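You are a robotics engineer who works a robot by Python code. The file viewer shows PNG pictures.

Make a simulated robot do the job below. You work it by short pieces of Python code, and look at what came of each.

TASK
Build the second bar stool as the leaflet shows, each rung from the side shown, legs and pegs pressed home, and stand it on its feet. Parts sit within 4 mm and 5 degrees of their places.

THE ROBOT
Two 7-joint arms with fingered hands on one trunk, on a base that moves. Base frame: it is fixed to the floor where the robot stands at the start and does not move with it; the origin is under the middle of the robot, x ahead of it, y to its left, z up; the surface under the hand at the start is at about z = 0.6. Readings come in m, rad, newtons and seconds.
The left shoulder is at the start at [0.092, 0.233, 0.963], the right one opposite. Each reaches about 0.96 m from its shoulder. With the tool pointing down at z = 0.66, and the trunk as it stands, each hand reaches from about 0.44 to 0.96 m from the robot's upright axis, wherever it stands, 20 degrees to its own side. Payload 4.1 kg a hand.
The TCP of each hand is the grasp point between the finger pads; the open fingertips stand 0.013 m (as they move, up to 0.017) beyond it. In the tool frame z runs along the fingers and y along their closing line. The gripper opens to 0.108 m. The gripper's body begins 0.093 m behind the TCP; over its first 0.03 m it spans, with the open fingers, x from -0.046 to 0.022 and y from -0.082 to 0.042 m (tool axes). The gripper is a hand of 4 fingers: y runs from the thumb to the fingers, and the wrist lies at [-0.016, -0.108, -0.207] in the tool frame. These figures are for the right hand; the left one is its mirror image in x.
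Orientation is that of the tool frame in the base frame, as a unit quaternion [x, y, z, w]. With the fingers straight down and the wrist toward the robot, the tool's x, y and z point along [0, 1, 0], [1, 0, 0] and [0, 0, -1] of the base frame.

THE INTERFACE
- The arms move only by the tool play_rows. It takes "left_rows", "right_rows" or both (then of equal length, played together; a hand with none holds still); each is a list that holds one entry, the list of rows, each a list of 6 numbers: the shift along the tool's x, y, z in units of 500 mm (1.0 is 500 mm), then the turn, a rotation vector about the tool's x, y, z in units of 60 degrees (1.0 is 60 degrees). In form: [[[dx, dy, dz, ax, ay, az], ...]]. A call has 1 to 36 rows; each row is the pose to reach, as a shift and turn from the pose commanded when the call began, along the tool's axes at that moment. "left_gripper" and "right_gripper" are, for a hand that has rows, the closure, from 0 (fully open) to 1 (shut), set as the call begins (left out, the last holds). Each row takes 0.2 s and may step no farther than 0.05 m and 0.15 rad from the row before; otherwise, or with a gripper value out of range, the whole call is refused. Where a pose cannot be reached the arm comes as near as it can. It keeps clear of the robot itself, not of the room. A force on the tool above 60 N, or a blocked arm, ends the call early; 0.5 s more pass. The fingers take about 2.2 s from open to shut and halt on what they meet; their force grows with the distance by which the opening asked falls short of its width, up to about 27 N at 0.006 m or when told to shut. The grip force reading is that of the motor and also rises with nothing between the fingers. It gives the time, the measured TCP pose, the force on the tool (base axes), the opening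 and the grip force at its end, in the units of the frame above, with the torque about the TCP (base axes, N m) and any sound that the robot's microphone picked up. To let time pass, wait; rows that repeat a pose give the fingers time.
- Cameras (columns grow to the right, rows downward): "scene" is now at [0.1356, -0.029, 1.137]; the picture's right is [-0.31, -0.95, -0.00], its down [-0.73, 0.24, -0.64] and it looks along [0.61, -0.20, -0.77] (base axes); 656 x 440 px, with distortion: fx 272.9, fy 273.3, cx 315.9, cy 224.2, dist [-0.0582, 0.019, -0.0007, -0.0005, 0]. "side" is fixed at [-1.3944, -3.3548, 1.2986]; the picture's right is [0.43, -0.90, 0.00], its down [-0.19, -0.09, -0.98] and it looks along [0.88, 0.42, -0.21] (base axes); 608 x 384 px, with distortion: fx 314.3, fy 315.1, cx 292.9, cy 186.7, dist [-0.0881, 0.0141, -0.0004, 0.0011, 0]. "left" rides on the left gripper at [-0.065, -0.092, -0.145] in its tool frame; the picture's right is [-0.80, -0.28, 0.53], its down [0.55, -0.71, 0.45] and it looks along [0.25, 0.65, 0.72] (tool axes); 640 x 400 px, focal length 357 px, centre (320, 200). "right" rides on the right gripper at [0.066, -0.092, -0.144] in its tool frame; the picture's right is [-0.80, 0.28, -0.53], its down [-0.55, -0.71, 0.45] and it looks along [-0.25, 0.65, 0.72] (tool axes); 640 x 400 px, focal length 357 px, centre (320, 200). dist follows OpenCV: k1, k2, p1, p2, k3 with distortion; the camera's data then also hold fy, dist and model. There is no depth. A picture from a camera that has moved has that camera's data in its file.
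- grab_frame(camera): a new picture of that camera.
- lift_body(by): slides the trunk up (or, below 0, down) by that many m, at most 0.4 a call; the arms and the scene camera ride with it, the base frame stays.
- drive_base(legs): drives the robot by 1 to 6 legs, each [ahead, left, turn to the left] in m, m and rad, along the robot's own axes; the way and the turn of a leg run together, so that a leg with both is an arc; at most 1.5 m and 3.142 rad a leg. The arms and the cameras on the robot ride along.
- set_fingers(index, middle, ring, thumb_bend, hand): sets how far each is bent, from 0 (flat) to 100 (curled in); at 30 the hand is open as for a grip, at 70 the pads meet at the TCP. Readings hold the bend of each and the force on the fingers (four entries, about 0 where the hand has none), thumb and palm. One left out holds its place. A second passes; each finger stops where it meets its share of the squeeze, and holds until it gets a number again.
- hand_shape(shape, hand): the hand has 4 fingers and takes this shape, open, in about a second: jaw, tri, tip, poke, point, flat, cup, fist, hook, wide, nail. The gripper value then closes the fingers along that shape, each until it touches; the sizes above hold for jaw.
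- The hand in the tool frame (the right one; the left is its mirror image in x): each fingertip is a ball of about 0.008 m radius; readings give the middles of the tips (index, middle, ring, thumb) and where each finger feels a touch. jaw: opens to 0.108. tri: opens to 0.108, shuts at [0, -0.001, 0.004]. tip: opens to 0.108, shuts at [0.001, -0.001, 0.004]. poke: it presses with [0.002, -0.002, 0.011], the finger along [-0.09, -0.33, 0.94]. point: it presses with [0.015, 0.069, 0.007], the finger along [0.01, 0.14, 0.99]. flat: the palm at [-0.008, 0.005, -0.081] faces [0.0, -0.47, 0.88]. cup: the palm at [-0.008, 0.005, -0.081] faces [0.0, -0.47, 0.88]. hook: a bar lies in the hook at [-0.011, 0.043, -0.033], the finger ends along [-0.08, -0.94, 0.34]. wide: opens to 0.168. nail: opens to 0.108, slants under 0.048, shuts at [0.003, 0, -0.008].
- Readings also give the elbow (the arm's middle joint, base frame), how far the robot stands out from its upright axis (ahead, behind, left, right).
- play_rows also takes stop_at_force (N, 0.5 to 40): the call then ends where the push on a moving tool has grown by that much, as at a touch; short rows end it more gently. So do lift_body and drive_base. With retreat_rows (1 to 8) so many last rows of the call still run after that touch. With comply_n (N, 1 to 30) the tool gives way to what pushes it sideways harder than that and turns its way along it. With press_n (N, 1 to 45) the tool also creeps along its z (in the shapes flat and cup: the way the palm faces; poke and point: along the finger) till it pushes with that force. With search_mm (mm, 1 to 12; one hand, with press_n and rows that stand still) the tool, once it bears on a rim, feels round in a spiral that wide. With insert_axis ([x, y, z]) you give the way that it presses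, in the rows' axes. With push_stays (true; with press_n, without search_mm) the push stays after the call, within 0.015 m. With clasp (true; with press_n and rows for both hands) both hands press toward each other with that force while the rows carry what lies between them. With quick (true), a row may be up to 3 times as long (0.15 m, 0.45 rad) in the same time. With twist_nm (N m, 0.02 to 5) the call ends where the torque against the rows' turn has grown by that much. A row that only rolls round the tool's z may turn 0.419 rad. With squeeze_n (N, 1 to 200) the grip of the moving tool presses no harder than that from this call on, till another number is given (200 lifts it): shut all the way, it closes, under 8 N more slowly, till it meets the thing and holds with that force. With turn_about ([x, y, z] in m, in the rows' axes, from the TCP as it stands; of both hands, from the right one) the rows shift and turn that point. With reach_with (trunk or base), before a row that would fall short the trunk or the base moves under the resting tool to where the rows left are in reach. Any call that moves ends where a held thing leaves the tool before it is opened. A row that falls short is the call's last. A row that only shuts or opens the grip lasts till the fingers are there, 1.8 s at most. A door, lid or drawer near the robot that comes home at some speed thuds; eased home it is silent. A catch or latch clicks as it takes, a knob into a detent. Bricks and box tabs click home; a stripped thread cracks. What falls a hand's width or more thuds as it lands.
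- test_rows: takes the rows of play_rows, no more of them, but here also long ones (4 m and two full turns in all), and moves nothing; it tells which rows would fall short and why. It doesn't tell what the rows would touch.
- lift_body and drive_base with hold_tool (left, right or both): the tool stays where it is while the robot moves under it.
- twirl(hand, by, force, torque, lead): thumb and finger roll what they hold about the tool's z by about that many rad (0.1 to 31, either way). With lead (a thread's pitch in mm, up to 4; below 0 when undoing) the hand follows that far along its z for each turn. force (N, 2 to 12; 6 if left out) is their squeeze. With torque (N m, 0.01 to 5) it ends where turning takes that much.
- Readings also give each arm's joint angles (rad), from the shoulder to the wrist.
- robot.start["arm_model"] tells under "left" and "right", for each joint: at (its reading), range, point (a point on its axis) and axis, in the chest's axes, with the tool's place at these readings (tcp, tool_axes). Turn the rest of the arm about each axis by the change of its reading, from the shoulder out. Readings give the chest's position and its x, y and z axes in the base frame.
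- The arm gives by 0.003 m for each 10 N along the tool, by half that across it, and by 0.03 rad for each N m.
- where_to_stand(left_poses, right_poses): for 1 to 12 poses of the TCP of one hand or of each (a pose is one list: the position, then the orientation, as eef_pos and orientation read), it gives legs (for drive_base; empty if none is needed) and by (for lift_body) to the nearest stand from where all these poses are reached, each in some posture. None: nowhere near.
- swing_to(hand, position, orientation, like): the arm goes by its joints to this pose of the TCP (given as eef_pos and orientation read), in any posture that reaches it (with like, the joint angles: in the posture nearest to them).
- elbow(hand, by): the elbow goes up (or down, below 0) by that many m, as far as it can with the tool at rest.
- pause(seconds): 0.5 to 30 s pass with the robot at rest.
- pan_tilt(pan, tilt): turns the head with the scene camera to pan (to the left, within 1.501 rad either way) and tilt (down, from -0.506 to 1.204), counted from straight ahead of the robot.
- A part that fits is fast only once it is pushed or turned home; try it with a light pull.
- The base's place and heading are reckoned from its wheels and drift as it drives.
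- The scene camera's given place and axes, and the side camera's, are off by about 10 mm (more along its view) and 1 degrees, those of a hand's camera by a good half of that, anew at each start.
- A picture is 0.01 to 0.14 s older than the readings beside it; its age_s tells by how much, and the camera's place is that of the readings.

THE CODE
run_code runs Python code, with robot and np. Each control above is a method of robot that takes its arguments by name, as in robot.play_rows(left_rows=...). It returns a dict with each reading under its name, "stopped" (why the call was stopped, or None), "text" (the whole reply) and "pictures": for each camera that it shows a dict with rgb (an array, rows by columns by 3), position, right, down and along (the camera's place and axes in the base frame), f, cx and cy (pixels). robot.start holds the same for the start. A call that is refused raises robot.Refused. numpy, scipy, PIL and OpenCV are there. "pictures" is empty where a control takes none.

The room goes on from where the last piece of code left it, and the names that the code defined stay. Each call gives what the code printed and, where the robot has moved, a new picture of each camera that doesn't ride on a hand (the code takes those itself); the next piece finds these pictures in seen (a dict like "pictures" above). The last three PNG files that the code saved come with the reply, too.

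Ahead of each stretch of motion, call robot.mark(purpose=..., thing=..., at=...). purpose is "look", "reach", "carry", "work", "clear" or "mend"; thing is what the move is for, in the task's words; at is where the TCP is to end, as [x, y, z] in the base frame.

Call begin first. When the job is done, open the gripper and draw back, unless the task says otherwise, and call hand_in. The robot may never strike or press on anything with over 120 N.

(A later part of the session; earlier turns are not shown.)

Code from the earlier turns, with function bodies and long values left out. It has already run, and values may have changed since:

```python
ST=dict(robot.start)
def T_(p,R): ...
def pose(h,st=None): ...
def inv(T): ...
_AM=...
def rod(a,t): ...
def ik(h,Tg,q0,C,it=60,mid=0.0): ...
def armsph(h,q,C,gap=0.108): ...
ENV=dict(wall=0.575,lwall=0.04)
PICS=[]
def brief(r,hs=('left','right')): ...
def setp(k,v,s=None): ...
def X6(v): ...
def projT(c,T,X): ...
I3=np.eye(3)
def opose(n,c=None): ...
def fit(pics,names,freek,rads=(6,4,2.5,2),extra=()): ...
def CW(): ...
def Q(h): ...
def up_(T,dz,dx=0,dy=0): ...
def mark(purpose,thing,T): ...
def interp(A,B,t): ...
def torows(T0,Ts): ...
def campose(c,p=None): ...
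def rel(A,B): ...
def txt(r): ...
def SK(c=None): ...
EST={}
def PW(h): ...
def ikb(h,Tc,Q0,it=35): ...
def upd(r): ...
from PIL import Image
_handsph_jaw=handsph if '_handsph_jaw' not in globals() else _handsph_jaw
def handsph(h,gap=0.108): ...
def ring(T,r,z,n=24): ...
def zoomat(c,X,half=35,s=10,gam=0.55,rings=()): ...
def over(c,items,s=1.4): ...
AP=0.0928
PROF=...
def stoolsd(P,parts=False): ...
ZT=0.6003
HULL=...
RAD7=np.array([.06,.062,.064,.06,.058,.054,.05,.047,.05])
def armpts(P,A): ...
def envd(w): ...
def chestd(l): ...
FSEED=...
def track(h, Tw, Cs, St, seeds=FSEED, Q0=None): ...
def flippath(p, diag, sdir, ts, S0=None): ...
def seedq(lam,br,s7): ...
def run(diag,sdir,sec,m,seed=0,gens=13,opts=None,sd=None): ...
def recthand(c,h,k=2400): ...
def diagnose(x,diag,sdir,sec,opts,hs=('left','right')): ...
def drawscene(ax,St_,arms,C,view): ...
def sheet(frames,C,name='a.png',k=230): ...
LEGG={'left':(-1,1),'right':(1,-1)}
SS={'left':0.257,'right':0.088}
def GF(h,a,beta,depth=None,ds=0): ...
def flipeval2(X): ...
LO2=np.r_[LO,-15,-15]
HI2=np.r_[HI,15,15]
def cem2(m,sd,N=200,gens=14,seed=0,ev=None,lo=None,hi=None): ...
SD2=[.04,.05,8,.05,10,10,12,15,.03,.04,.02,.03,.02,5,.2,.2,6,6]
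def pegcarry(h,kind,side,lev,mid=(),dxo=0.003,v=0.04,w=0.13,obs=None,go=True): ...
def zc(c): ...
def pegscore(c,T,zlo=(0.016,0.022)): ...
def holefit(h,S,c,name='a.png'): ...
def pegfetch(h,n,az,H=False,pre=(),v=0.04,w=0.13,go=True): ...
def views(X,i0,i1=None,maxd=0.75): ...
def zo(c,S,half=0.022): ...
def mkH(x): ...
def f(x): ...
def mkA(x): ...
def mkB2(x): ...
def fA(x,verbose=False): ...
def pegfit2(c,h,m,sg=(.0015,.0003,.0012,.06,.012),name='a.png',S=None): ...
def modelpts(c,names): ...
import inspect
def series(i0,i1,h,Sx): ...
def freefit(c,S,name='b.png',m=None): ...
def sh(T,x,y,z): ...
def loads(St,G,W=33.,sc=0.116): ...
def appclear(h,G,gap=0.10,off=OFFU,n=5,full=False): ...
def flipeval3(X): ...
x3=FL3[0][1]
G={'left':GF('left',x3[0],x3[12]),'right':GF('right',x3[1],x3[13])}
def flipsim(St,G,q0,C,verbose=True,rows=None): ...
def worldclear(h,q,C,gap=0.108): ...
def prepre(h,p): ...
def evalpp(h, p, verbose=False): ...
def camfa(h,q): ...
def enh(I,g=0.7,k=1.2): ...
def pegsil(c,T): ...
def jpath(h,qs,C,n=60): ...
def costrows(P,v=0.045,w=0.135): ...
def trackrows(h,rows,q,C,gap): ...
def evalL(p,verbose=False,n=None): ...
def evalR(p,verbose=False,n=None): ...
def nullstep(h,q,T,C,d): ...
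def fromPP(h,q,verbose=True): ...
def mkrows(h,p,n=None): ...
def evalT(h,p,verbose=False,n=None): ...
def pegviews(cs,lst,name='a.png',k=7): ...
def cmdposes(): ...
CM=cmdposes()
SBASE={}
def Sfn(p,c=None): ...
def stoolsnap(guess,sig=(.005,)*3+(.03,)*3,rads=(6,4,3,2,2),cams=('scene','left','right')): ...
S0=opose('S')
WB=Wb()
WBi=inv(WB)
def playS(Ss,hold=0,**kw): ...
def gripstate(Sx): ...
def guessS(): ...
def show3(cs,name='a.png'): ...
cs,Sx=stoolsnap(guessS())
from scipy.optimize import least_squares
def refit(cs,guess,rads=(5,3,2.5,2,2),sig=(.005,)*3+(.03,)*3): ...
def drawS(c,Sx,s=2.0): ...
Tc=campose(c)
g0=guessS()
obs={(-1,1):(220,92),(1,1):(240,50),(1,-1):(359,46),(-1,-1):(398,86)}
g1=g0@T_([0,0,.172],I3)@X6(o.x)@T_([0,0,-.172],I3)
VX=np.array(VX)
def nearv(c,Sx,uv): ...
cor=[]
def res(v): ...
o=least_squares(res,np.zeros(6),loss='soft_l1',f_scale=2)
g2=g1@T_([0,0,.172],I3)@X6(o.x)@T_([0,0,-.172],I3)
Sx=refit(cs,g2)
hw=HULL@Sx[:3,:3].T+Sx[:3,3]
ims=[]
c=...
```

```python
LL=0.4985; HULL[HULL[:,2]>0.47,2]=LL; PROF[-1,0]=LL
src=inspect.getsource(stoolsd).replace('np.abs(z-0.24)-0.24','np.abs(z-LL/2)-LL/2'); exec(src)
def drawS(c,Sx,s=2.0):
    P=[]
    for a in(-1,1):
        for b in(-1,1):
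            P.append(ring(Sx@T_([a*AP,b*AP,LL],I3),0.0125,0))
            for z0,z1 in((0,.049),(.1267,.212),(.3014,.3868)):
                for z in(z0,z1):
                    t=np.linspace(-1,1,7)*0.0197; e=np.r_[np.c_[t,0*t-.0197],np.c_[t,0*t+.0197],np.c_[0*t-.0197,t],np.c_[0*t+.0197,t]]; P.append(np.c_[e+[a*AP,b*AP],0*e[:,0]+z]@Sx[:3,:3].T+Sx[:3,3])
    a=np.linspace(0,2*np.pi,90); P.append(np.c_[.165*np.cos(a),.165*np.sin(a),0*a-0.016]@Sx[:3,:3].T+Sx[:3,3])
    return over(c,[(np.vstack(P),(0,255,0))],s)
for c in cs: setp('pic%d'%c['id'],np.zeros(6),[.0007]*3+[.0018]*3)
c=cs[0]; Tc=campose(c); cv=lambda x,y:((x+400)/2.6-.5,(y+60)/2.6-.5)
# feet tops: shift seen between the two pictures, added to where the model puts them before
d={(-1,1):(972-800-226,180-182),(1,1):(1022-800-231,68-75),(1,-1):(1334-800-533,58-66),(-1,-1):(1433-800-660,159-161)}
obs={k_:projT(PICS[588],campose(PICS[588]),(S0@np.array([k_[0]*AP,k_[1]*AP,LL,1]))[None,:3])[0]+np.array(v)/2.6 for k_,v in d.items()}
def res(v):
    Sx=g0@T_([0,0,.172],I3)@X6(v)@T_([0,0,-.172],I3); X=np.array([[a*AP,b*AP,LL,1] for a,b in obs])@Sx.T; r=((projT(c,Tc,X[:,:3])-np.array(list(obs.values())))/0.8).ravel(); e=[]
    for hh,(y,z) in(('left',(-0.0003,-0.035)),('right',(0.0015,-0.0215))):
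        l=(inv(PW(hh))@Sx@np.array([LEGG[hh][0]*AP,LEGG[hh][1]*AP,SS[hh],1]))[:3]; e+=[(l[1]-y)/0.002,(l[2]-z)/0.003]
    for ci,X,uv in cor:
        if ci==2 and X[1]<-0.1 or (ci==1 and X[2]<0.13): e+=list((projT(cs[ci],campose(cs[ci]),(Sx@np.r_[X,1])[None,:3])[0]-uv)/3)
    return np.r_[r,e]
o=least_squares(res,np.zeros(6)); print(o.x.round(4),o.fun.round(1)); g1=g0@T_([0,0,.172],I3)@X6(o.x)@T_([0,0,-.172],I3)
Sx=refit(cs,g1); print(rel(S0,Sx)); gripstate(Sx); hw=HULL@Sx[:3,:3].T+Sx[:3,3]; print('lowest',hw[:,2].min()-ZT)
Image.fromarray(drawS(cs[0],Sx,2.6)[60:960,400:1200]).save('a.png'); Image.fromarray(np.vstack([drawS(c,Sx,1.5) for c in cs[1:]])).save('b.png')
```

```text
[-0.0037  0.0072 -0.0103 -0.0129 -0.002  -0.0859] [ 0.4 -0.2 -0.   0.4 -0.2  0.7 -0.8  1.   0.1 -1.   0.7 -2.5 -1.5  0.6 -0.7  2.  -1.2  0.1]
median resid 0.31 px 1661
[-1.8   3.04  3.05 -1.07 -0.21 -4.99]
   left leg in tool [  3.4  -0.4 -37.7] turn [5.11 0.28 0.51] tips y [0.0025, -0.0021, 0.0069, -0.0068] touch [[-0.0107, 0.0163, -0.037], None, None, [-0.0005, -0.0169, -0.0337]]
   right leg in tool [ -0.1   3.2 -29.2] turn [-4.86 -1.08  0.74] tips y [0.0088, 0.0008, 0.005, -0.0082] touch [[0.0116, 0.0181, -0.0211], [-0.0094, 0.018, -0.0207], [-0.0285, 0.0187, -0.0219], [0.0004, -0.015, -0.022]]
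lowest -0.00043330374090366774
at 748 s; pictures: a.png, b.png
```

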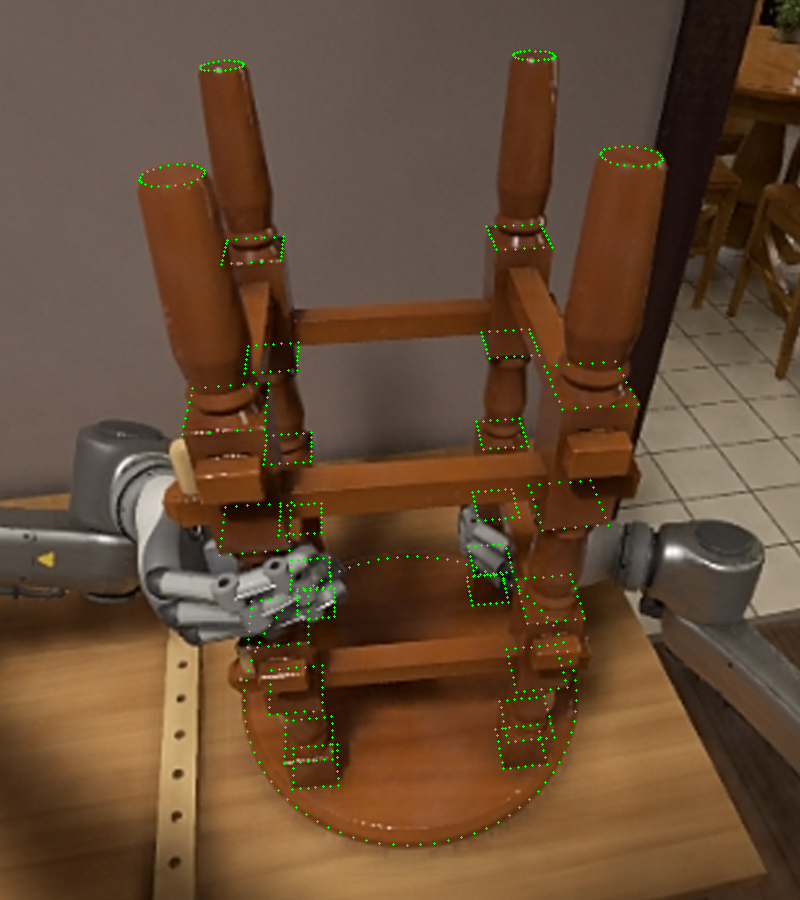

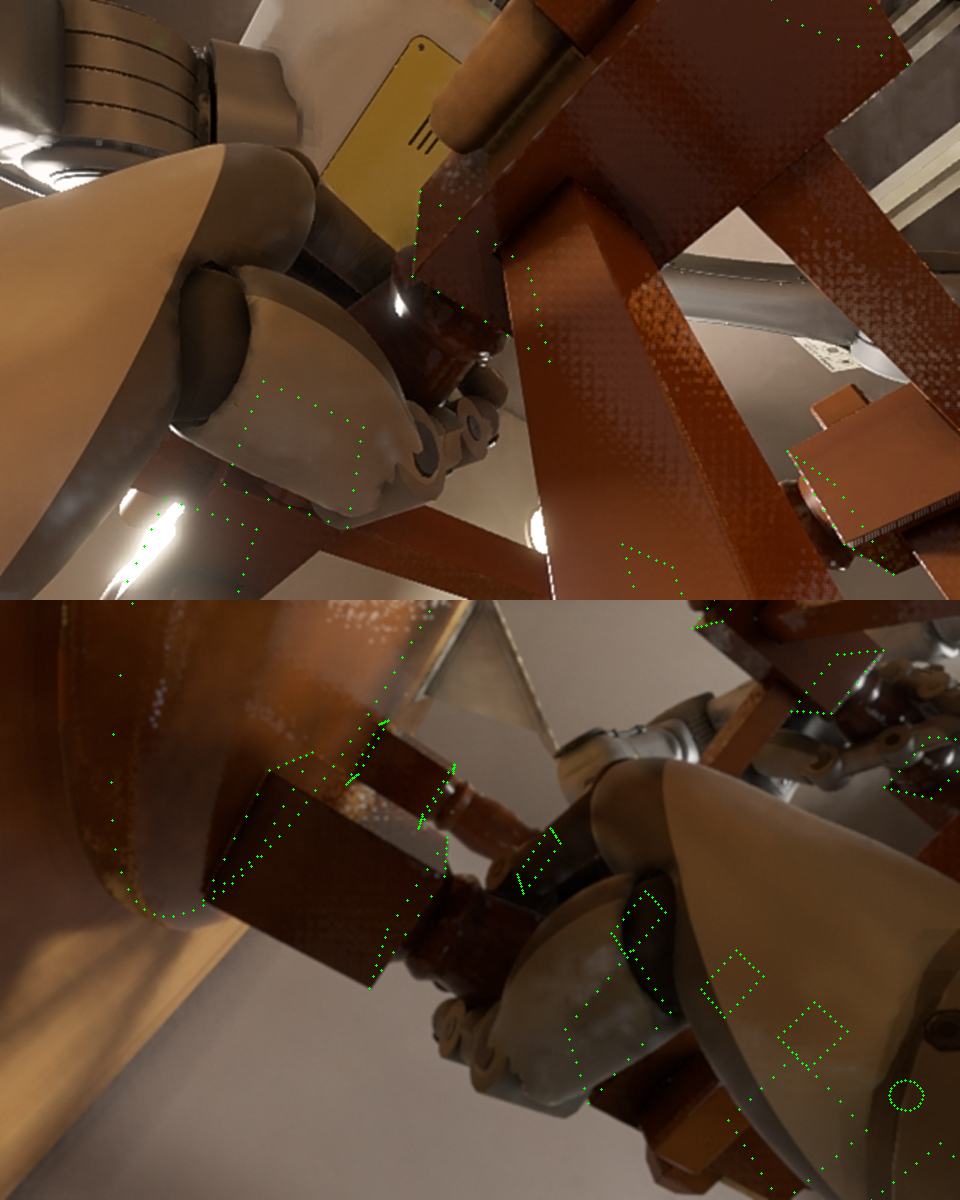

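```python
for hh in G: print(hh,ST[hh+'_fingertips'],ST[hh+'_bend'],ST[hh+'_finger forces'])
S1=Sx.copy(); GM1={hh:inv(S1)@PW(hh) for hh in G}
def legaxis(hh,Gm):
    Gi=inv(Gm); return [(Gi@np.array([LEGG[hh][0]*AP,LEGG[hh][1]*AP,SS[hh]+d,1]))[:3]*1000 for d in(-0.03,0,0.03)]
for hh in G:
    print(hh,np.round(legaxis(hh,GM1[hh]),1).tolist())
    for dz in(0,0.01,0.02,0.03):
        c_,r_=handsph(hh,0.01); Gm=GM1[hh]@T_([0,0,dz],I3); D=stoolsd(c_@Gm[:3,:3].T+Gm[:3,3],True)-r_[:,None]
        print('   deeper',dz,'seat %.3f blk %.3f@%d rung %.3f@%d peg %.3f@%d'%(D[:,0].min(),D[:,1].min(),D[:,1].argmin(),D[:,3].min(),D[:,3].argmin(),D[:,4].min(),D[:,4].argmin()))
# finger paths seen so far
Ld=set()
for c in PICS:
    st=c['st']
    if 'left_bend' in st:
        for k_ in range(4): Ld.add((k_,st['left_bend'][k_],st.get('left_shape'),tuple(np.round(st['left_fingertips'][k_],3))))
for k_ in(1,3):
    seenb=set()
    for l in sorted(x for x in Ld if x[0]==k_):
        if (round(l[1]/5),l[2]) not in seenb: seenb.add((round(l[1]/5),l[2])); print(l[0],l[1],l[2],[float(x) for x in l[3]])
Image.fromarray(enh(cs[0]['rgb'][180:300,175:455],0.8,1.1)).resize((1400,600),Image.BICUBIC).save('a.png')
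```

```text
left [[-0.0077, 0.0025, 0.0034], [0.0109, -0.0021, 0.0007], [0.0273, 0.0069, -0.0013], [-0.0015, -0.0068, -0.0002]] [71.0, 73.0, 71.0, 65.0] [22.7, 0.1, 0.0, 0.0, 20.2, 0.0]
right [[0.0085, 0.0088, 0.003], [-0.0104, 0.0008, 0.0009], [-0.0282, 0.005, -0.0019], [0.0013, -0.0082, -0.0001]] [70.0, 72.0, 71.0, 64.0] [22.7, 0.6, 2.7, 0.0, 24.0, 0.0]
left [[-25.7, -1.0, -45.2], [3.4, -0.4, -37.7], [32.4, 0.2, -30.2]]
   deeper 0 seat 0.131 blk 0.002@2 rung 0.018@2 peg 0.027@10
   deeper 0.01 seat 0.134 blk 0.005@5 rung 0.017@2 peg 0.027@10
   deeper 0.02 seat 0.136 blk 0.006@5 rung 0.008@14 peg 0.027@10
   deeper 0.03 seat 0.139 blk 0.006@7 rung -0.002@14 peg 0.030@10
right [[29.9, 2.5, -27.5], [-0.1, 3.2, -29.2], [-30.0, 3.8, -30.8]]
   deeper 0 seat 0.059 blk -0.004@5 rung 0.010@5 peg 0.074@2
   deeper 0.01 seat 0.055 blk -0.001@5 rung 0.011@5 peg 0.073@5
   deeper 0.02 seat 0.051 blk -0.004@7 rung 0.011@5 peg 0.073@5
   deeper 0.03 seat 0.048 blk -0.007@11 rung 0.008@7 peg 0.073@11
1 30.0 jaw [0.01, 0.061, 0.004]
1 35.0 jaw [0.01, 0.054, 0.005]
1 41.0 jaw [0.01, 0.047, 0.004]
1 46.0 jaw [0.009, 0.04, 0.004]
1 48.0 jaw [0.01, 0.037, 0.005]
1 53.0 jaw [0.009, 0.031, 0.004]
1 58.0 jaw [0.009, 0.024, 0.004]
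1 64.0 jaw [0.01, 0.011, 0.008]
1 68.0 jaw [0.009, 0.011, 0.004]
1 73.0 jaw [0.011, -0.002, 0.001]
1 90.0 tip [0.01, -0.004, -0.046]
1 93.0 tip [0.008, -0.004, -0.051]
1 98.0 tip [0.01, -0.004, -0.057]
3 30.0 jaw [0.007, -0.061, 0.002]
3 32.0 tip [0.007, -0.061, 0.002]
3 38.0 jaw [0.006, -0.049, 0.003]
3 46.0 jaw [0.004, -0.04, 0.003]
3 48.0 jaw [0.004, -0.039, 0.004]
3 53.0 jaw [0.002, -0.031, 0.003]
3 58.0 jaw [0.001, -0.025, 0.003]
3 60.0 tip [0.001, -0.022, 0.003]
3 63.0 jaw [-0.001, -0.017, 0.004]
3 65.0 tip [-0.001, -0.014, 0.001]
3 68.0 jaw [-0.001, -0.012, 0.003]
3 68.0 tip [0.0, -0.012, 0.004]
at 748 s; pictures: a.png
```

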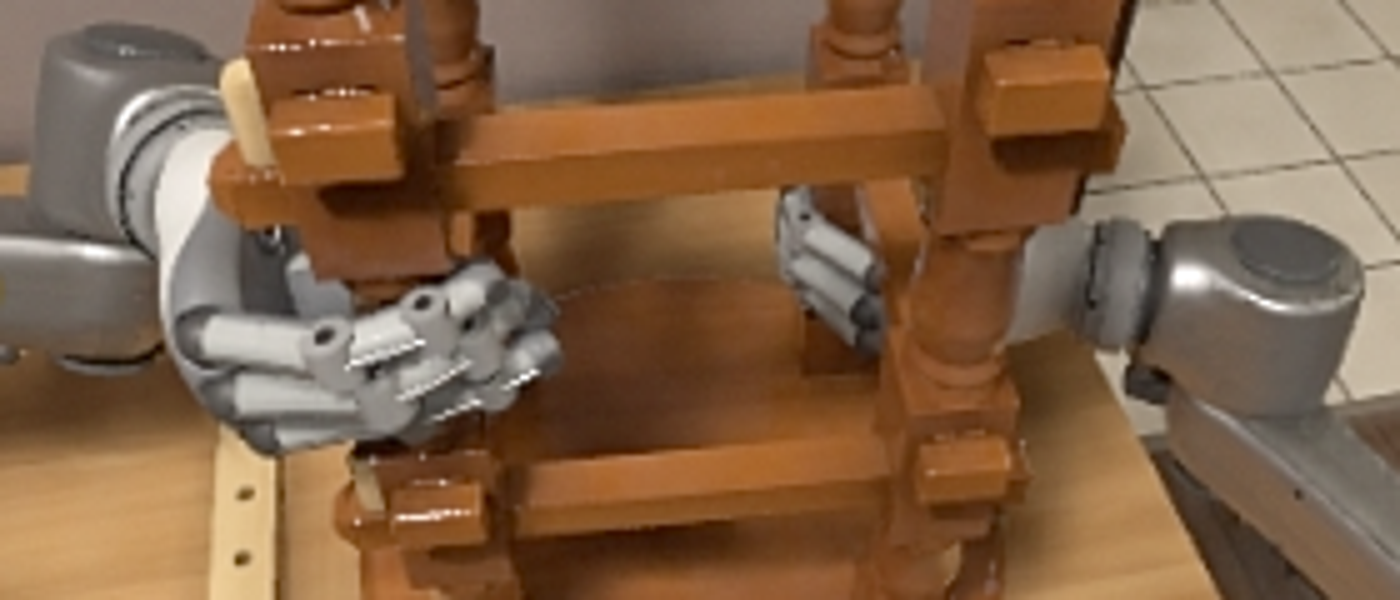

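```python
exec(inspect.getsource(flippath).replace('0.229+0.115*ts+(0.045+','0.229+0.1325*ts+(0.055+'))
CF=CW()
# the stool as it will stand when set down again
yw=np.arctan2(S1[1,0],S1[0,0]); cpt=(S1@np.array([0,0,0.1,1]))[:3]; S2=T_([cpt[0],cpt[1],S0[2,3]],rod([0,0,1],yw)); print(rel(S0,S2))
def GP2(h,a,beta,ds=0.,y=0.001,depth=0.060):
    leg=LEGG[h]; sg=1 if h=='right' else -1; R=GF(h,a,beta)[:3,:3]
    return T_(np.array([leg[0]*AP,leg[1]*AP,SS[h]+ds])-R@np.array([-0.0115*sg,y,-depth]),R)
OFF2=np.array([0,-0.04,-0.125])
def jawsph(h,gap):
    c,r=_handsph_jaw('right',gap); c=np.r_[c,[[-0.016,-0.108,-0.207]]]; r=np.r_[r,0.05]; return c*[-1 if h=='left' else 1,1,1],r
def clear2(h,Gm,full=False):
    c,r=jawsph(h,0.108); P=(c[None]+np.linspace(0,1,7)[:,None,None]*OFF2)@Gm[:3,:3].T+Gm[:3,3]; D=stoolsd(P,True)-r[None,:,None]
    D[:2,:12,1:3]+=0.012   # the own leg lies in the palm
    if full: return D
    return D[...,:4].min(),D[...,4].min()
for hh,As in(('left',(-100,-90,-80,-70,-60)),('right',(-90,-80,-70,-60))):
    for a in As:
        for b in(0,6):
            D=clear2(hh,GP2(hh,a,b),True); i=np.unravel_index(D[...,:4].argmin(),D[...,:4].shape); j=np.unravel_index(D[...,4].argmin(),D[...,4].shape)
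            print(hh,a,b,'min %.3f'%D[...,:4].min(),tuple(map(int,i)),'peg %.3f'%D[...,4].min(),tuple(map(int,j)),'at grip: rung %.3f seat %.3f cam-blk %.3f'%(D[0,:,3].min(),D[0,:,0].min(),D[0,12:,1:3].min()))
```

```text
[-2.09  4.92  0.    0.    0.   -4.99]
left -100 0 min -0.002 (0, 14, 3) peg 0.009 (2, 14) at grip: rung -0.002 seat 0.151 cam-blk 0.011
left -100 6 min -0.008 (0, 14, 3) peg 0.005 (2, 14) at grip: rung -0.008 seat 0.142 cam-blk 0.012
left -90 0 min 0.007 (0, 10, 2) peg 0.028 (0, 10) at grip: rung 0.019 seat 0.151 cam-blk 0.018
left -90 6 min 0.007 (0, 10, 2) peg 0.025 (0, 10) at grip: rung 0.012 seat 0.142 cam-blk 0.017
left -80 0 min 0.007 (0, 10, 2) peg 0.028 (0, 10) at grip: rung 0.019 seat 0.152 cam-blk 0.018
left -80 6 min 0.007 (0, 10, 2) peg 0.025 (0, 10) at grip: rung 0.022 seat 0.142 cam-blk 0.017
left -70 0 min 0.007 (0, 10, 2) peg 0.029 (0, 10) at grip: rung 0.019 seat 0.153 cam-blk 0.018
left -70 6 min 0.007 (0, 10, 2) peg 0.025 (0, 10) at grip: rung 0.022 seat 0.143 cam-blk 0.017
left -60 0 min 0.007 (0, 10, 2) peg 0.030 (0, 10) at grip: rung 0.020 seat 0.156 cam-blk 0.018
left -60 6 min 0.007 (0, 10, 2) peg 0.027 (0, 10) at grip: rung 0.021 seat 0.145 cam-blk 0.017
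right -90 0 min 0.008 (0, 10, 2) peg 0.085 (0, 7) at grip: rung 0.018 seat 0.026 cam-blk 0.017
right -90 6 min 0.007 (0, 10, 2) peg 0.086 (0, 7) at grip: rung 0.019 seat 0.024 cam-blk 0.018
right -80 0 min 0.008 (0, 10, 2) peg 0.086 (0, 11) at grip: rung 0.019 seat 0.038 cam-blk 0.017
right -80 6 min 0.007 (0, 10, 2) peg 0.087 (0, 7) at grip: rung 0.019 seat 0.035 cam-blk 0.018
right -70 0 min 0.008 (0, 10, 2) peg 0.085 (0, 11) at grip: rung 0.019 seat 0.049 cam-blk 0.017
right -70 6 min 0.007 (0, 10, 2) peg 0.089 (0, 7) at grip: rung 0.020 seat 0.046 cam-blk 0.018
right -60 0 min 0.008 (0, 10, 2) peg 0.084 (0, 11) at grip: rung 0.017 seat 0.051 cam-blk 0.017
right -60 6 min 0.007 (0, 10, 2) peg 0.088 (0, 11) at grip: rung 0.021 seat 0.047 cam-blk 0.018
at 748 s; pictures: none, as the robot has not moved
```

```python
TS4=np.r_[0,np.linspace(0,1,13),1]; QN={hh:Q(hh) for hh in G}
def flipeval4(X):
    # X: aL,aR, 8 path values, betaL,betaR
    N=len(X); Cs=np.repeat(CF[None],N,0); St=flippath(X[:,2:10],-1,-1,TS4,S2); St[:,0,2,3]-=0.025; St[:,-1,2,3]-=0.035; out={}; Sx=np.concatenate([St,St[:,-1:],St[:,-1:]],1)
    for h,col in(('left',0),('right',1)):
        Gm=np.array([GP2(h,x[col],x[col+10]) for x in X]); Tw=Sx@Gm[:,None]; Tw[:,-2]=Tw[:,-2]@T_(OFF2*0.55,I3); Tw[:,-1]=Tw[:,-1]@T_(OFF2*1.05,I3)
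        r=list(track(h,Tw,Cs,Sx,Q0=np.repeat(QN[h][None],N,0))); ac=[]
        for g in Gm: D=clear2(h,g,True); D[:2,:12,1:3]=1; ac.append((D[...,:4].min(),D[...,4].min()))
        ac=np.array(ac); q6=r[2][:,:,5].min(1); r[0]=np.minimum.reduce([r[0],(ac[:,0]-0.005)*36,(ac[:,1]-0.010)*30,q6+0.12]); out[h]=r
    hw=HULL@St[...,:3,:3].transpose(0,1,3,2)+St[...,None,:3,3]; Cl_=np.linalg.inv(Cs)[:,None]@St; hl=HULL@Cl_[...,:3,:3].transpose(0,1,3,2)+Cl_[...,None,:3,3]
    ss=np.minimum.reduce([(ENV['wall']-hw[...,0]).min((1,2))*6,chestd(hl).min((1,2))*5,envd(hw[:,2:-2]).min((1,2))*9])
    ft=hw[:,-1,32:36]; edge=np.minimum((ft[...,0]+0.024).min(1),(ft[...,1]+1.43).min(1)); ss=np.minimum(ss,edge*7)
    parts=np.c_[out['left'][0],out['right'][0],ss]
    return np.minimum(parts,0.5).min(1)+0.2*np.minimum(parts,0.5).mean(1)-0.5*np.abs(np.sin(np.radians(X[:,9])))-0.0004*np.abs(X[:,3])-0.003*np.abs(X[:,10:12]).sum(1)-0.3*X[:,6],parts,out,Sx
m0=np.r_[-86,-78,x3[2:10],2,-3]; m0[3]+=5; lo4=np.r_[LO2[4:14],-7,-7]; hi4=np.r_[HI2[4:14],7,7]; lo4[6]=-0.02; sd4=np.r_[np.array(SD2[4:14])*0.6,3,3]
FL4=[]
for sd_ in(0,1):
    x,s=cem2(m0,sd4,N=140,gens=14,seed=sd_,ev=flipeval4,lo=lo4,hi=hi4); FL4.append((s,x)); print(round(s,3),flipeval4(x[None])[1],x.round(3))
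x4=max(FL4,key=lambda z:z[0])[1]; s,parts,out,Sx_=flipeval4(x4[None]); print(out['left'][2][0].round(2)); print(out['right'][2][0].round(2))
for hh in G: print(hh,(envd(out[hh][3][0])-handsph(hh,0.03)[1]).min(1).round(3))
```

```text
0.16 [[0.1613 0.1593 0.2487]] [-91.56  -60.077 -20.8    57.156   0.052  -0.183   0.024  -0.052  -0.023   0.073  -1.226   0.955]
0.159 [[0.1693 0.1549 0.2073]] [-92.693 -61.728 -13.714  54.284   0.018  -0.183   0.012  -0.046  -0.033  -0.11    0.547   1.19 ]
[[ 0.78  1.34 -1.23  2.   -0.19  1.27 -0.4 ]
 [ 0.81  1.37 -1.2   2.03 -0.16  1.27 -0.36]
 [ 0.86  1.26 -1.16  1.97 -0.23  1.23 -0.5 ]
 [ 0.87  1.14 -1.12  1.9  -0.32  1.19 -0.67]
 [ 0.87  1.03 -1.09  1.81 -0.42  1.13 -0.86]
 [ 0.86  0.92 -1.06  1.73 -0.51  1.07 -1.06]
 [ 0.84  0.83 -1.02  1.66 -0.6   0.99 -1.26]
 [ 0.82  0.75 -0.97  1.59 -0.69  0.9  -1.47]
 [ 0.79  0.69 -0.91  1.55 -0.78  0.8  -1.67]
 [ 0.74  0.65 -0.85  1.53 -0.87  0.69 -1.87]
 [ 0.68  0.65 -0.77  1.56 -0.97  0.57 -2.05]
 [ 0.61  0.7  -0.69  1.64 -1.08  0.43 -2.19]
 [ 0.51  0.8  -0.61  1.77 -1.21  0.27 -2.28]
 [ 0.37  1.   -0.56  1.93 -1.37  0.05 -2.3 ]
 [ 0.25  0.81 -0.42  1.87 -1.34  0.19 -2.51]
 [ 0.06  0.78 -0.2   1.92 -1.17  0.36 -2.71]
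 [-0.08  0.77 -0.03  1.93 -1.04  0.51 -2.84]]
[[ 0.93  0.11 -0.92  0.54 -0.59  1.38 -0.39]
 [ 0.93  0.15 -0.9   0.65 -0.61  1.33 -0.33]
 [ 1.07  0.31 -0.89  0.71 -0.68  1.33 -0.34]
 [ 1.2   0.41 -0.9   0.7  -0.75  1.36 -0.42]
 [ 1.32  0.5  -0.91  0.7  -0.83  1.37 -0.5 ]
 [ 1.41  0.57 -0.93  0.76 -0.91  1.35 -0.59]
 [ 1.48  0.65 -0.93  0.89 -1.01  1.3  -0.66]
 [ 1.52  0.72 -0.92  1.07 -1.1   1.23 -0.71]
 [ 1.54  0.8  -0.9   1.29 -1.21  1.13 -0.76]
 [ 1.52  0.87 -0.87  1.53 -1.31  1.01 -0.8 ]
 [ 1.48  0.93 -0.83  1.78 -1.43  0.88 -0.85]
 [ 1.4   0.97 -0.79  2.02 -1.56  0.72 -0.93]
 [ 1.27  0.98 -0.76  2.21 -1.68  0.53 -1.07]
 [ 1.13  0.96 -0.91  2.31 -1.65  0.22 -1.51]
 [ 1.07  0.96 -0.98  2.31 -1.64  0.16 -1.62]
 [ 0.7   0.97 -0.67  2.29 -1.11  0.41 -2.27]
 [ 0.51  1.01 -0.45  2.24 -0.89  0.6  -2.49]]
left [0.179 0.203 0.231 0.239 0.233 0.213 0.197 0.188 0.176 0.173 0.18  0.196 0.217 0.23  0.195 0.179 0.175]
right [0.013 0.038 0.156 0.191 0.187 0.192 0.207 0.224 0.253 0.294 0.347 0.401 0.451 0.403 0.368 0.37  0.372]
at 748 s; pictures: none, as the robot has not moved
```

```python
exec(inspect.getsource(track).replace('(envd(hw)-hr).min((1,2))*12','((envd(hw)-hr).min((1,2))-0.004)*36'))
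FL4=[]
for sd_,a in((0,(-88,-78)),(1,(-88,-86)),(2,(-84,-72))):
    m=m0.copy(); m[:2]=a; m[10:12]=0
    x,s=cem2(m,sd4,N=130,gens=14,seed=sd_,ev=flipeval4,lo=lo4,hi=hi4); FL4.append((s,x)); print(round(s,3),flipeval4(x[None])[1],x.round(3))
x4=max(FL4,key=lambda z:z[0])[1]; s,parts,out,Sx_=flipeval4(x4[None]); print(out['left'][2][0].round(2)); print(out['right'][2][0].round(2))
for hh in G: print(hh,(envd(out[hh][3][0])-handsph(hh,0.03)[1]).min(1).round(3))
```

```text
0.158 [[0.161  0.1583 0.2358]] [-89.402 -61.452 -10.387  57.59    0.048  -0.157   0.02   -0.044  -0.033   0.342   0.407   1.423]
0.168 [[0.1846 0.1674 0.2322]] [-92.849 -60.145 -14.298  55.002   0.023  -0.161   0.019  -0.039  -0.032  -0.048   1.38    1.981]
0.16 [[0.1724 0.1614 0.2261]] [-90.841 -60.047 -13.246  57.262   0.049  -0.149   0.017  -0.031  -0.028   0.14    2.036   1.202]
[[ 0.77  1.32 -1.22  1.98 -0.18  1.31 -0.43]
 [ 0.8   1.35 -1.2   2.02 -0.15  1.3  -0.4 ]
 [ 0.82  1.26 -1.15  2.01 -0.22  1.21 -0.54]
 [ 0.83  1.16 -1.11  1.97 -0.32  1.12 -0.7 ]
 [ 0.82  1.05 -1.09  1.92 -0.43  1.03 -0.88]
 [ 0.81  0.96 -1.06  1.86 -0.54  0.94 -1.05]
 [ 0.8   0.87 -1.03  1.79 -0.65  0.86 -1.24]
 [ 0.78  0.8  -0.99  1.73 -0.76  0.77 -1.42]
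 [ 0.76  0.74 -0.94  1.67 -0.86  0.68 -1.61]
 [ 0.72  0.71 -0.88  1.64 -0.95  0.58 -1.79]
 [ 0.68  0.72 -0.81  1.64 -1.05  0.48 -1.96]
 [ 0.62  0.76 -0.74  1.68 -1.15  0.37 -2.1 ]
 [ 0.55  0.85 -0.66  1.77 -1.26  0.25 -2.21]
 [ 0.44  0.99 -0.59  1.87 -1.39  0.1  -2.28]
 [ 0.33  0.84 -0.47  1.82 -1.33  0.2  -2.5 ]
 [ 0.14  0.83 -0.26  1.88 -1.17  0.35 -2.69]
 [-0.01  0.84 -0.09  1.89 -1.04  0.49 -2.82]]
[[ 0.93  0.1  -0.91  0.53 -0.59  1.39 -0.41]
 [ 0.93  0.15 -0.89  0.64 -0.6   1.34 -0.34]
 [ 1.06  0.29 -0.89  0.71 -0.67  1.35 -0.37]
 [ 1.19  0.4  -0.9   0.71 -0.74  1.39 -0.44]
 [ 1.31  0.48 -0.91  0.74 -0.82  1.41 -0.53]
 [ 1.4   0.56 -0.91  0.81 -0.91  1.39 -0.61]
 [ 1.46  0.64 -0.91  0.95 -1.    1.34 -0.69]
 [ 1.5   0.71 -0.89  1.13 -1.09  1.27 -0.75]
 [ 1.51  0.78 -0.86  1.34 -1.19  1.17 -0.8 ]
 [ 1.49  0.85 -0.82  1.57 -1.29  1.06 -0.85]
 [ 1.44  0.9  -0.78  1.8  -1.4   0.92 -0.91]
 [ 1.36  0.94 -0.74  2.02 -1.53  0.77 -0.98]
 [ 1.23  0.94 -0.71  2.2  -1.68  0.59 -1.11]
 [ 1.08  0.91 -0.81  2.3  -1.73  0.33 -1.45]
 [ 1.01  0.91 -0.87  2.29 -1.76  0.28 -1.52]
 [ 0.72  0.97 -0.65  2.28 -1.21  0.41 -2.17]
 [ 0.53  1.01 -0.44  2.24 -0.96  0.59 -2.42]]
left [0.178 0.201 0.226 0.234 0.23  0.209 0.193 0.183 0.171 0.169 0.176 0.193 0.217 0.23  0.2   0.189 0.185]
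right [0.012 0.037 0.15  0.199 0.199 0.208 0.226 0.245 0.275 0.315 0.361 0.407 0.449 0.405 0.37  0.372 0.376]
at 748 s; pictures: none, as the robot has not moved
```

```python
src_track='''def track(h,Tw,Cs,St,seeds=FSEED,Q0=None,dbg=False):
    N,nT=Tw.shape[:2]; Ci=np.linalg.inv(Cs); Tc=Ci[:,None]@Tw; Cw=Cs; Si=np.linalg.inv(St)
    Qs=Q0; r=_AM[h]['rng']; W=[];QQ=[]; hc,hr=handsph(h,0.03); e=np.zeros(N); TT=[]
    for k in range(nT):
        Qn,n,P,A=ikb(h,Tc[:,k],Qs,25 if k==0 else 5)
        mg=np.minimum(np.minimum(Qn-r[:,0],r[:,1]-Qn).min(1),Qn[:,3]-0.4); dq=np.abs(Qn-Qs).max(1) if k else 0*n; Qs=Qn; QQ.append(Qn)
        if k>=nT-2: mg=mg+0.1
        pts=armpts(P,A); w=pts@Cw[:,:3,:3].transpose(0,2,1)+Cw[:,None,:3,3]; W.append(w)
        ds=(stoolsd(w@Si[:,k,:3,:3].transpose(0,2,1)+Si[:,k,None,:3,3])-RAD7).min(1); de=(envd(w)-RAD7).min(1); db=(chestd(pts[:,1:])-RAD7[1:]).min(1)
        TT.append(np.stack([mg,ds*12,de*12,0.15+db*8,0.9-dq],1)); e=np.maximum(e,n)
    TT=np.stack(TT,1); s=TT.min((1,2))-np.maximum(e-0.002,0)*15
    hw=hc@Tw[...,:3,:3].transpose(0,1,3,2)+Tw[...,None,:3,3]; hl=hc@Tc[...,:3,:3].transpose(0,1,3,2)+Tc[...,None,:3,3]
    sh=np.minimum(((envd(hw)-hr).min((1,2))-0.004)*36,(chestd(hl)-hr).min((1,2))*10)
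    if N==1: print(h,TT[0].min(0).round(2),TT[0].argmin(0),sh.round(2))
    return np.minimum(s,sh),np.stack(W,1),np.stack(QQ,1),hw
'''
exec(src_track); FL4=[]
for sd_,a in((0,(-88,-78)),(1,(-88,-86)),(2,(-84,-72))):
    m=m0.copy(); m[:2]=a; m[10:12]=0
    x,s=cem2(m,sd4,N=130,gens=14,seed=sd_,ev=flipeval4,lo=lo4,hi=hi4); FL4.append((s,x)); print(round(s,3),flipeval4(x[None])[1],x.round(3))
x4=max(FL4,key=lambda z:z[0])[1]; s,parts,out,Sx_=flipeval4(x4[None]); print(out['left'][2][0].round(2)); print(out['right'][2][0].round(2))
```

```text
left [0.24 0.43 0.98 1.71 0.66] [16 14 15 10 13] [1.86]
right [0.41 0.41 0.25 1.01 0.29] [13  9  0  0 13] [0.54]
0.247 [[0.2408 0.2354 0.3004]] [-92.418 -86.595 -34.475  51.57    0.023  -0.142   0.039  -0.043  -0.034  -0.008   0.154  -2.504]
left [0.26 0.46 0.98 1.65 0.61] [16 14 16 10 13] [1.86]
right [0.45 0.36 0.25 1.   0.37] [12  9  0  0 13] [0.54]
0.246 [[0.2418 0.2356 0.2621]] [-91.196 -89.421 -37.773  54.838   0.025  -0.159   0.028  -0.047  -0.035  -0.021  -0.25   -2.594]
left [0.25 0.52 1.03 1.63 0.59] [16 14 16 10 13] [1.86]
right [0.49 0.31 0.26 0.99 0.44] [16  8  0  0 13] [0.58]
0.244 [[0.2407 0.237  0.2805]] [-89.624 -92.701 -37.232  56.894   0.045  -0.172   0.033  -0.046  -0.035  -0.11    0.251  -3.172]
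left [0.24 0.43 0.98 1.71 0.66] [16 14 15 10 13] [1.86]
right [0.41 0.41 0.25 1.01 0.29] [13  9  0  0 13] [0.54]
[[ 0.78  1.33 -1.22  1.99 -0.19  1.29 -0.41]
 [ 0.8   1.36 -1.2   2.02 -0.16  1.29 -0.38]
 [ 0.86  1.26 -1.15  1.94 -0.24  1.36 -0.52]
 [ 0.89  1.15 -1.11  1.85 -0.32  1.41 -0.7 ]
 [ 0.89  1.05 -1.07  1.75 -0.41  1.43 -0.91]
 [ 0.89  0.95 -1.03  1.67 -0.49  1.42 -1.12]
 [ 0.87  0.85 -0.99  1.6  -0.58  1.36 -1.33]
 [ 0.84  0.77 -0.94  1.54 -0.66  1.28 -1.55]
 [ 0.81  0.7  -0.88  1.5  -0.74  1.16 -1.75]
 [ 0.77  0.66 -0.81  1.48 -0.82  1.03 -1.95]
 [ 0.71  0.64 -0.73  1.51 -0.91  0.87 -2.13]
 [ 0.63  0.65 -0.63  1.57 -1.01  0.7  -2.29]
 [ 0.53  0.72 -0.54  1.69 -1.14  0.5  -2.4 ]
 [ 0.38  0.85 -0.46  1.84 -1.32  0.27 -2.45]
 [ 0.31  0.74 -0.41  1.79 -1.27  0.32 -2.61]
 [ 0.16  0.77 -0.24  1.83 -1.13  0.45 -2.76]
 [ 0.04  0.8  -0.09  1.83 -1.01  0.58 -2.86]]
[[ 0.69  0.24 -0.82  1.08 -0.77  0.7  -0.17]
 [ 0.71  0.27 -0.83  1.15 -0.79  0.67 -0.1 ]
 [ 0.81  0.46 -0.81  1.32 -0.9   0.55 -0.03]
 [ 0.92  0.63 -0.82  1.42 -1.01  0.49  0.01]
 [ 1.04  0.77 -0.85  1.48 -1.12  0.46  0.04]
 [ 1.17  0.86 -0.88  1.52 -1.23  0.47  0.03]
 [ 1.28  0.92 -0.9   1.56 -1.32  0.5  -0.02]
 [ 1.36  0.94 -0.9   1.61 -1.4   0.53 -0.12]
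 [ 1.42  0.95 -0.89  1.68 -1.46  0.54 -0.25]
 [ 1.43  0.95 -0.87  1.78 -1.5   0.53 -0.44]
 [ 1.39  0.93 -0.83  1.9  -1.49  0.49 -0.7 ]
 [ 1.28  0.88 -0.78  2.01 -1.4   0.45 -1.1 ]
 [ 1.07  0.76 -0.68  2.1  -1.22  0.52 -1.67]
 [ 0.82  0.57 -0.61  2.1  -1.05  0.76 -2.28]
 [ 0.73  0.55 -0.64  2.09 -1.06  0.79 -2.36]
 [ 0.67  0.62 -0.52  2.   -0.91  0.95 -2.5 ]
 [ 0.65  0.67 -0.44  1.89 -0.8   1.1  -2.6 ]]
at 748 s; pictures: none, as the robot has not moved
```

```python
mark('mend','stool: grips slipped, set it down to grip deeper',up_(PW('left'),-0.006))
r=playS([up_(S0,z) for z in(0.014,0.012,0.0105)],hold=2)
cs,Sx=stoolsnap(S2); print(rel(S2,Sx)); gripstate(Sx); hw=HULL@Sx[:3,:3].T+Sx[:3,3]; print('lowest',hw[:,2].min()-ZT,'highest seat edge',hw[0:32:2,2].max()-ZT)
```

```text
t 749.1 stopped: None base [-0.0479, -0.6305, -0.729] chest z 1.0175
  left [0.3577, -0.772, 0.896] F [-1.1, -8.1, -1.5] M [0.08, 0.33, -0.22] gap 0.0046 grip 27.0 ff [21.4, 0.0, 0.0, 0.0, 25.1, 0.0] q [0.635, 1.33, -1.154, 1.983, -0.054, 1.386, -0.644]
  right [0.5294, -0.9682, 0.7193] F [0.7, -1.4, -6.8] M [0.01, -0.15, 0.02] gap 0.0096 grip 26.8 ff [19.1, 0.0, 1.4, 0.0, 20.2, 0.0] q [0.749, 0.311, -0.86, 1.079, -0.74, 0.915, -0.126]
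['left_mean force: [-1.0, -8.46, -0.85]', 'right_mean force: [-0.2, -1.09, -6.29]']
   left measured - commanded (world mm) [ 0.7 -5.1  1.8] [-0.28  0.29 -0.61]
   right measured - commanded (world mm) [ 1.6 -0.4 -1.3] [ 0.09 -0.29  0.26]
pics [(594, 'scene'), (595, 'left'), (596, 'right')]
median resid 0.33 px 1547
[-0.52 -2.02 -0.39 -0.08  0.08 -0.63]
   left leg in tool [  2.8  -1.1 -39.5] turn [4.94 0.47 1.29] tips y [0.0022, -0.0021, 0.0043, -0.008] touch [[-0.0103, 0.0159, -0.0385], None, None, [-0.001, -0.0187, -0.0338]]
   right leg in tool [  1.1   2.3 -31.1] turn [-5.68 -0.68 -0.36] tips y [0.0063, -0.0005, 0.003, -0.0098] touch [[0.0096, 0.0164, -0.0223], None, [-0.0375, 0.0294, -0.0404], [0.0018, -0.0161, -0.0241]]
lowest -0.0011067717724155823 highest seat edge -0.0004434534195804085
at 749 s; pictures: scene, side
```

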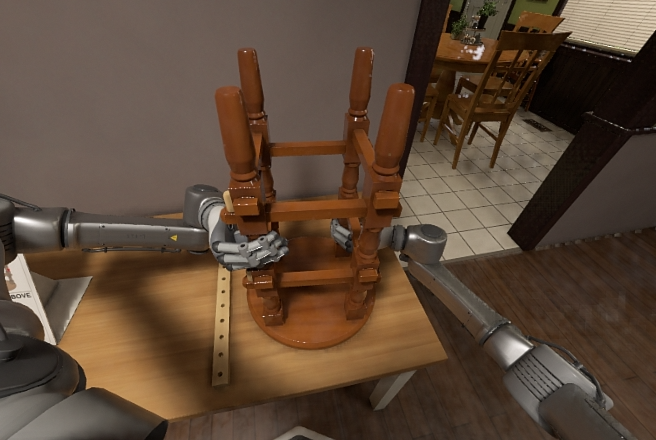

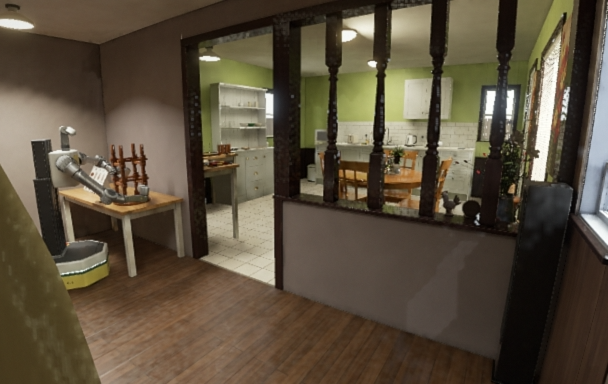

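```python
yw=np.arctan2(Sx[1,0],Sx[0,0]); cpt=(Sx@np.array([0,0,0.1,1]))[:3]; S3=T_([cpt[0],cpt[1],S0[2,3]],rod([0,0,1],yw)); S3i=inv(S3)
G={'left':GP2('left',x4[0],x4[10],depth=0.056),'right':GP2('right',x4[1],x4[11],depth=0.056)}
rows={}
for hh in G:
    corr=WB@pose(hh)@inv(PW(hh)); Tg=WBi@corr@S3@G[hh]; print(hh,'corr',rel(PW(hh),WB@pose(hh)),'move',rel(CM[hh],Tg))
    rows[hh]=[CM[hh],CM[hh]]+[interp(CM[hh],Tg,t) for t in(0.08,0.24,0.44,0.64,0.82,0.95,1.0)]
    c_,r_=jawsph(hh,0.05); o=[]; q=Q(hh)
    for T in rows[hh]:
        Tw=inv(corr)@WB@T; Gm=S3i@Tw; D=stoolsd(c_@Gm[:3,:3].T+Gm[:3,3],True)-r_[:,None]; q=ik(hh,Tw,q,CW(),20)[0]; cs_,rs_=armsph(hh,q,CW(),0.05)
        o.append(np.r_[D.min(0),(envd(cs_)-rs_).min()])
    print((np.array(o).T*1000).round(0))
def playC(rows,grip=None,**kw):
    args={hh+'_rows':[torows(CM[hh],rows[hh])] for hh in rows}
    if grip: args.update({hh+'_gripper':float(g) for hh,g in grip.items()})
    r=upd(robot.play_rows(**args,**kw)); r.pop('pictures',None); EST.clear(); brief(r,('left','right')); txt(r)
    if not r['stopped']:
        for hh in rows: CM[hh]=rows[hh][-1]
    return r
mark('mend','stool: grip deeper',WB@rows['left'][-1])
r=playC(rows,{'left':0.55,'right':0.55})
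cs,Sx=stoolsnap(S3); print(rel(S3,Sx)); GM={hh:G[hh] for hh in G}; gripstate(Sx); show3(cs)
Image.fromarray(enh(cs[0]['rgb'][180:300,175:455],0.8,1.1)).resize((1400,600),Image.BICUBIC).save('b.png')
```

```text
left corr [-0.13 -1.76  0.83  0.3   0.06  0.06] move [-21.57  -1.19  16.97  -3.52 -14.38  -0.55]
[[132. 132. 134. 137. 140. 144. 148. 150. 151.]
 [ 15.  15.  16.  15.  13.  12.  11.  11.  11.]
 [ -0.  -0.  -0.   1.   2.   4.   3.   0.  -1.]
 [ 29.  29.  28.  27.  25.  23.  21.  19.  18.]
 [ 28.  28.  28.  28.  27.  28.  28.  28.  29.]
 [111. 111. 111. 113. 115. 118. 120. 121. 121.]]
right corr [-0.78 -0.17  1.34  0.17 -0.04 -0.08] move [ 12.19 -11.25  25.18  12.01  -1.55   0.71]
[[62. 62. 59. 55. 49. 43. 38. 34. 32.]
 [ 6.  6.  7.  6.  3.  2.  3.  5.  5.]
 [ 6.  6.  6.  6.  6.  7.  4.  1. -0.]
 [12. 12. 12. 13. 15. 18. 18. 18. 19.]
 [80. 80. 81. 82. 83. 84. 85. 86. 86.]
 [37. 37. 35. 33. 29. 25. 22. 20. 19.]]
t 753.8 stopped: None base [-0.0479, -0.6305, -0.729] chest z 1.0178
  left [0.3469, -0.7848, 0.8779] F [0.8, 0.1, -0.5] M [-0.03, 0.0, -0.03] gap 0.0491 grip 0.2 ff [0.0, 0.0, 0.1, 0.0, 0.1, 0.0] q [0.766, 1.332, -1.21, 1.977, -0.188, 1.311, -0.412]
  right [0.5529, -0.9743, 0.706] F [-0.3, 0.6, -0.2] M [0.0, 0.0, -0.02] gap 0.0482 grip 0.1 ff [0.0, 0.1, 0.0, 0.1, 0.0, 0.0] q [0.681, 0.251, -0.826, 1.117, -0.789, 0.679, -0.148]
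[]
pics [(597, 'scene'), (598, 'left'), (599, 'right')]
median resid 0.32 px 1475
[-0.67 -0.57 -0.54 -0.04  0.14 -0.41]
   left leg in tool [ 12.    0.3 -57. ] turn [ 0.85 -0.08 -0.  ] tips y [0.033, 0.0306, 0.0314, -0.0328] touch None
   right leg in tool [-11.5  -0.1 -56.9] turn [-0.31  0.02 -0.18] tips y [0.0327, 0.0314, 0.0316, -0.0332] touch None
at 754 s; pictures: scene, side, a.png, b.png
```

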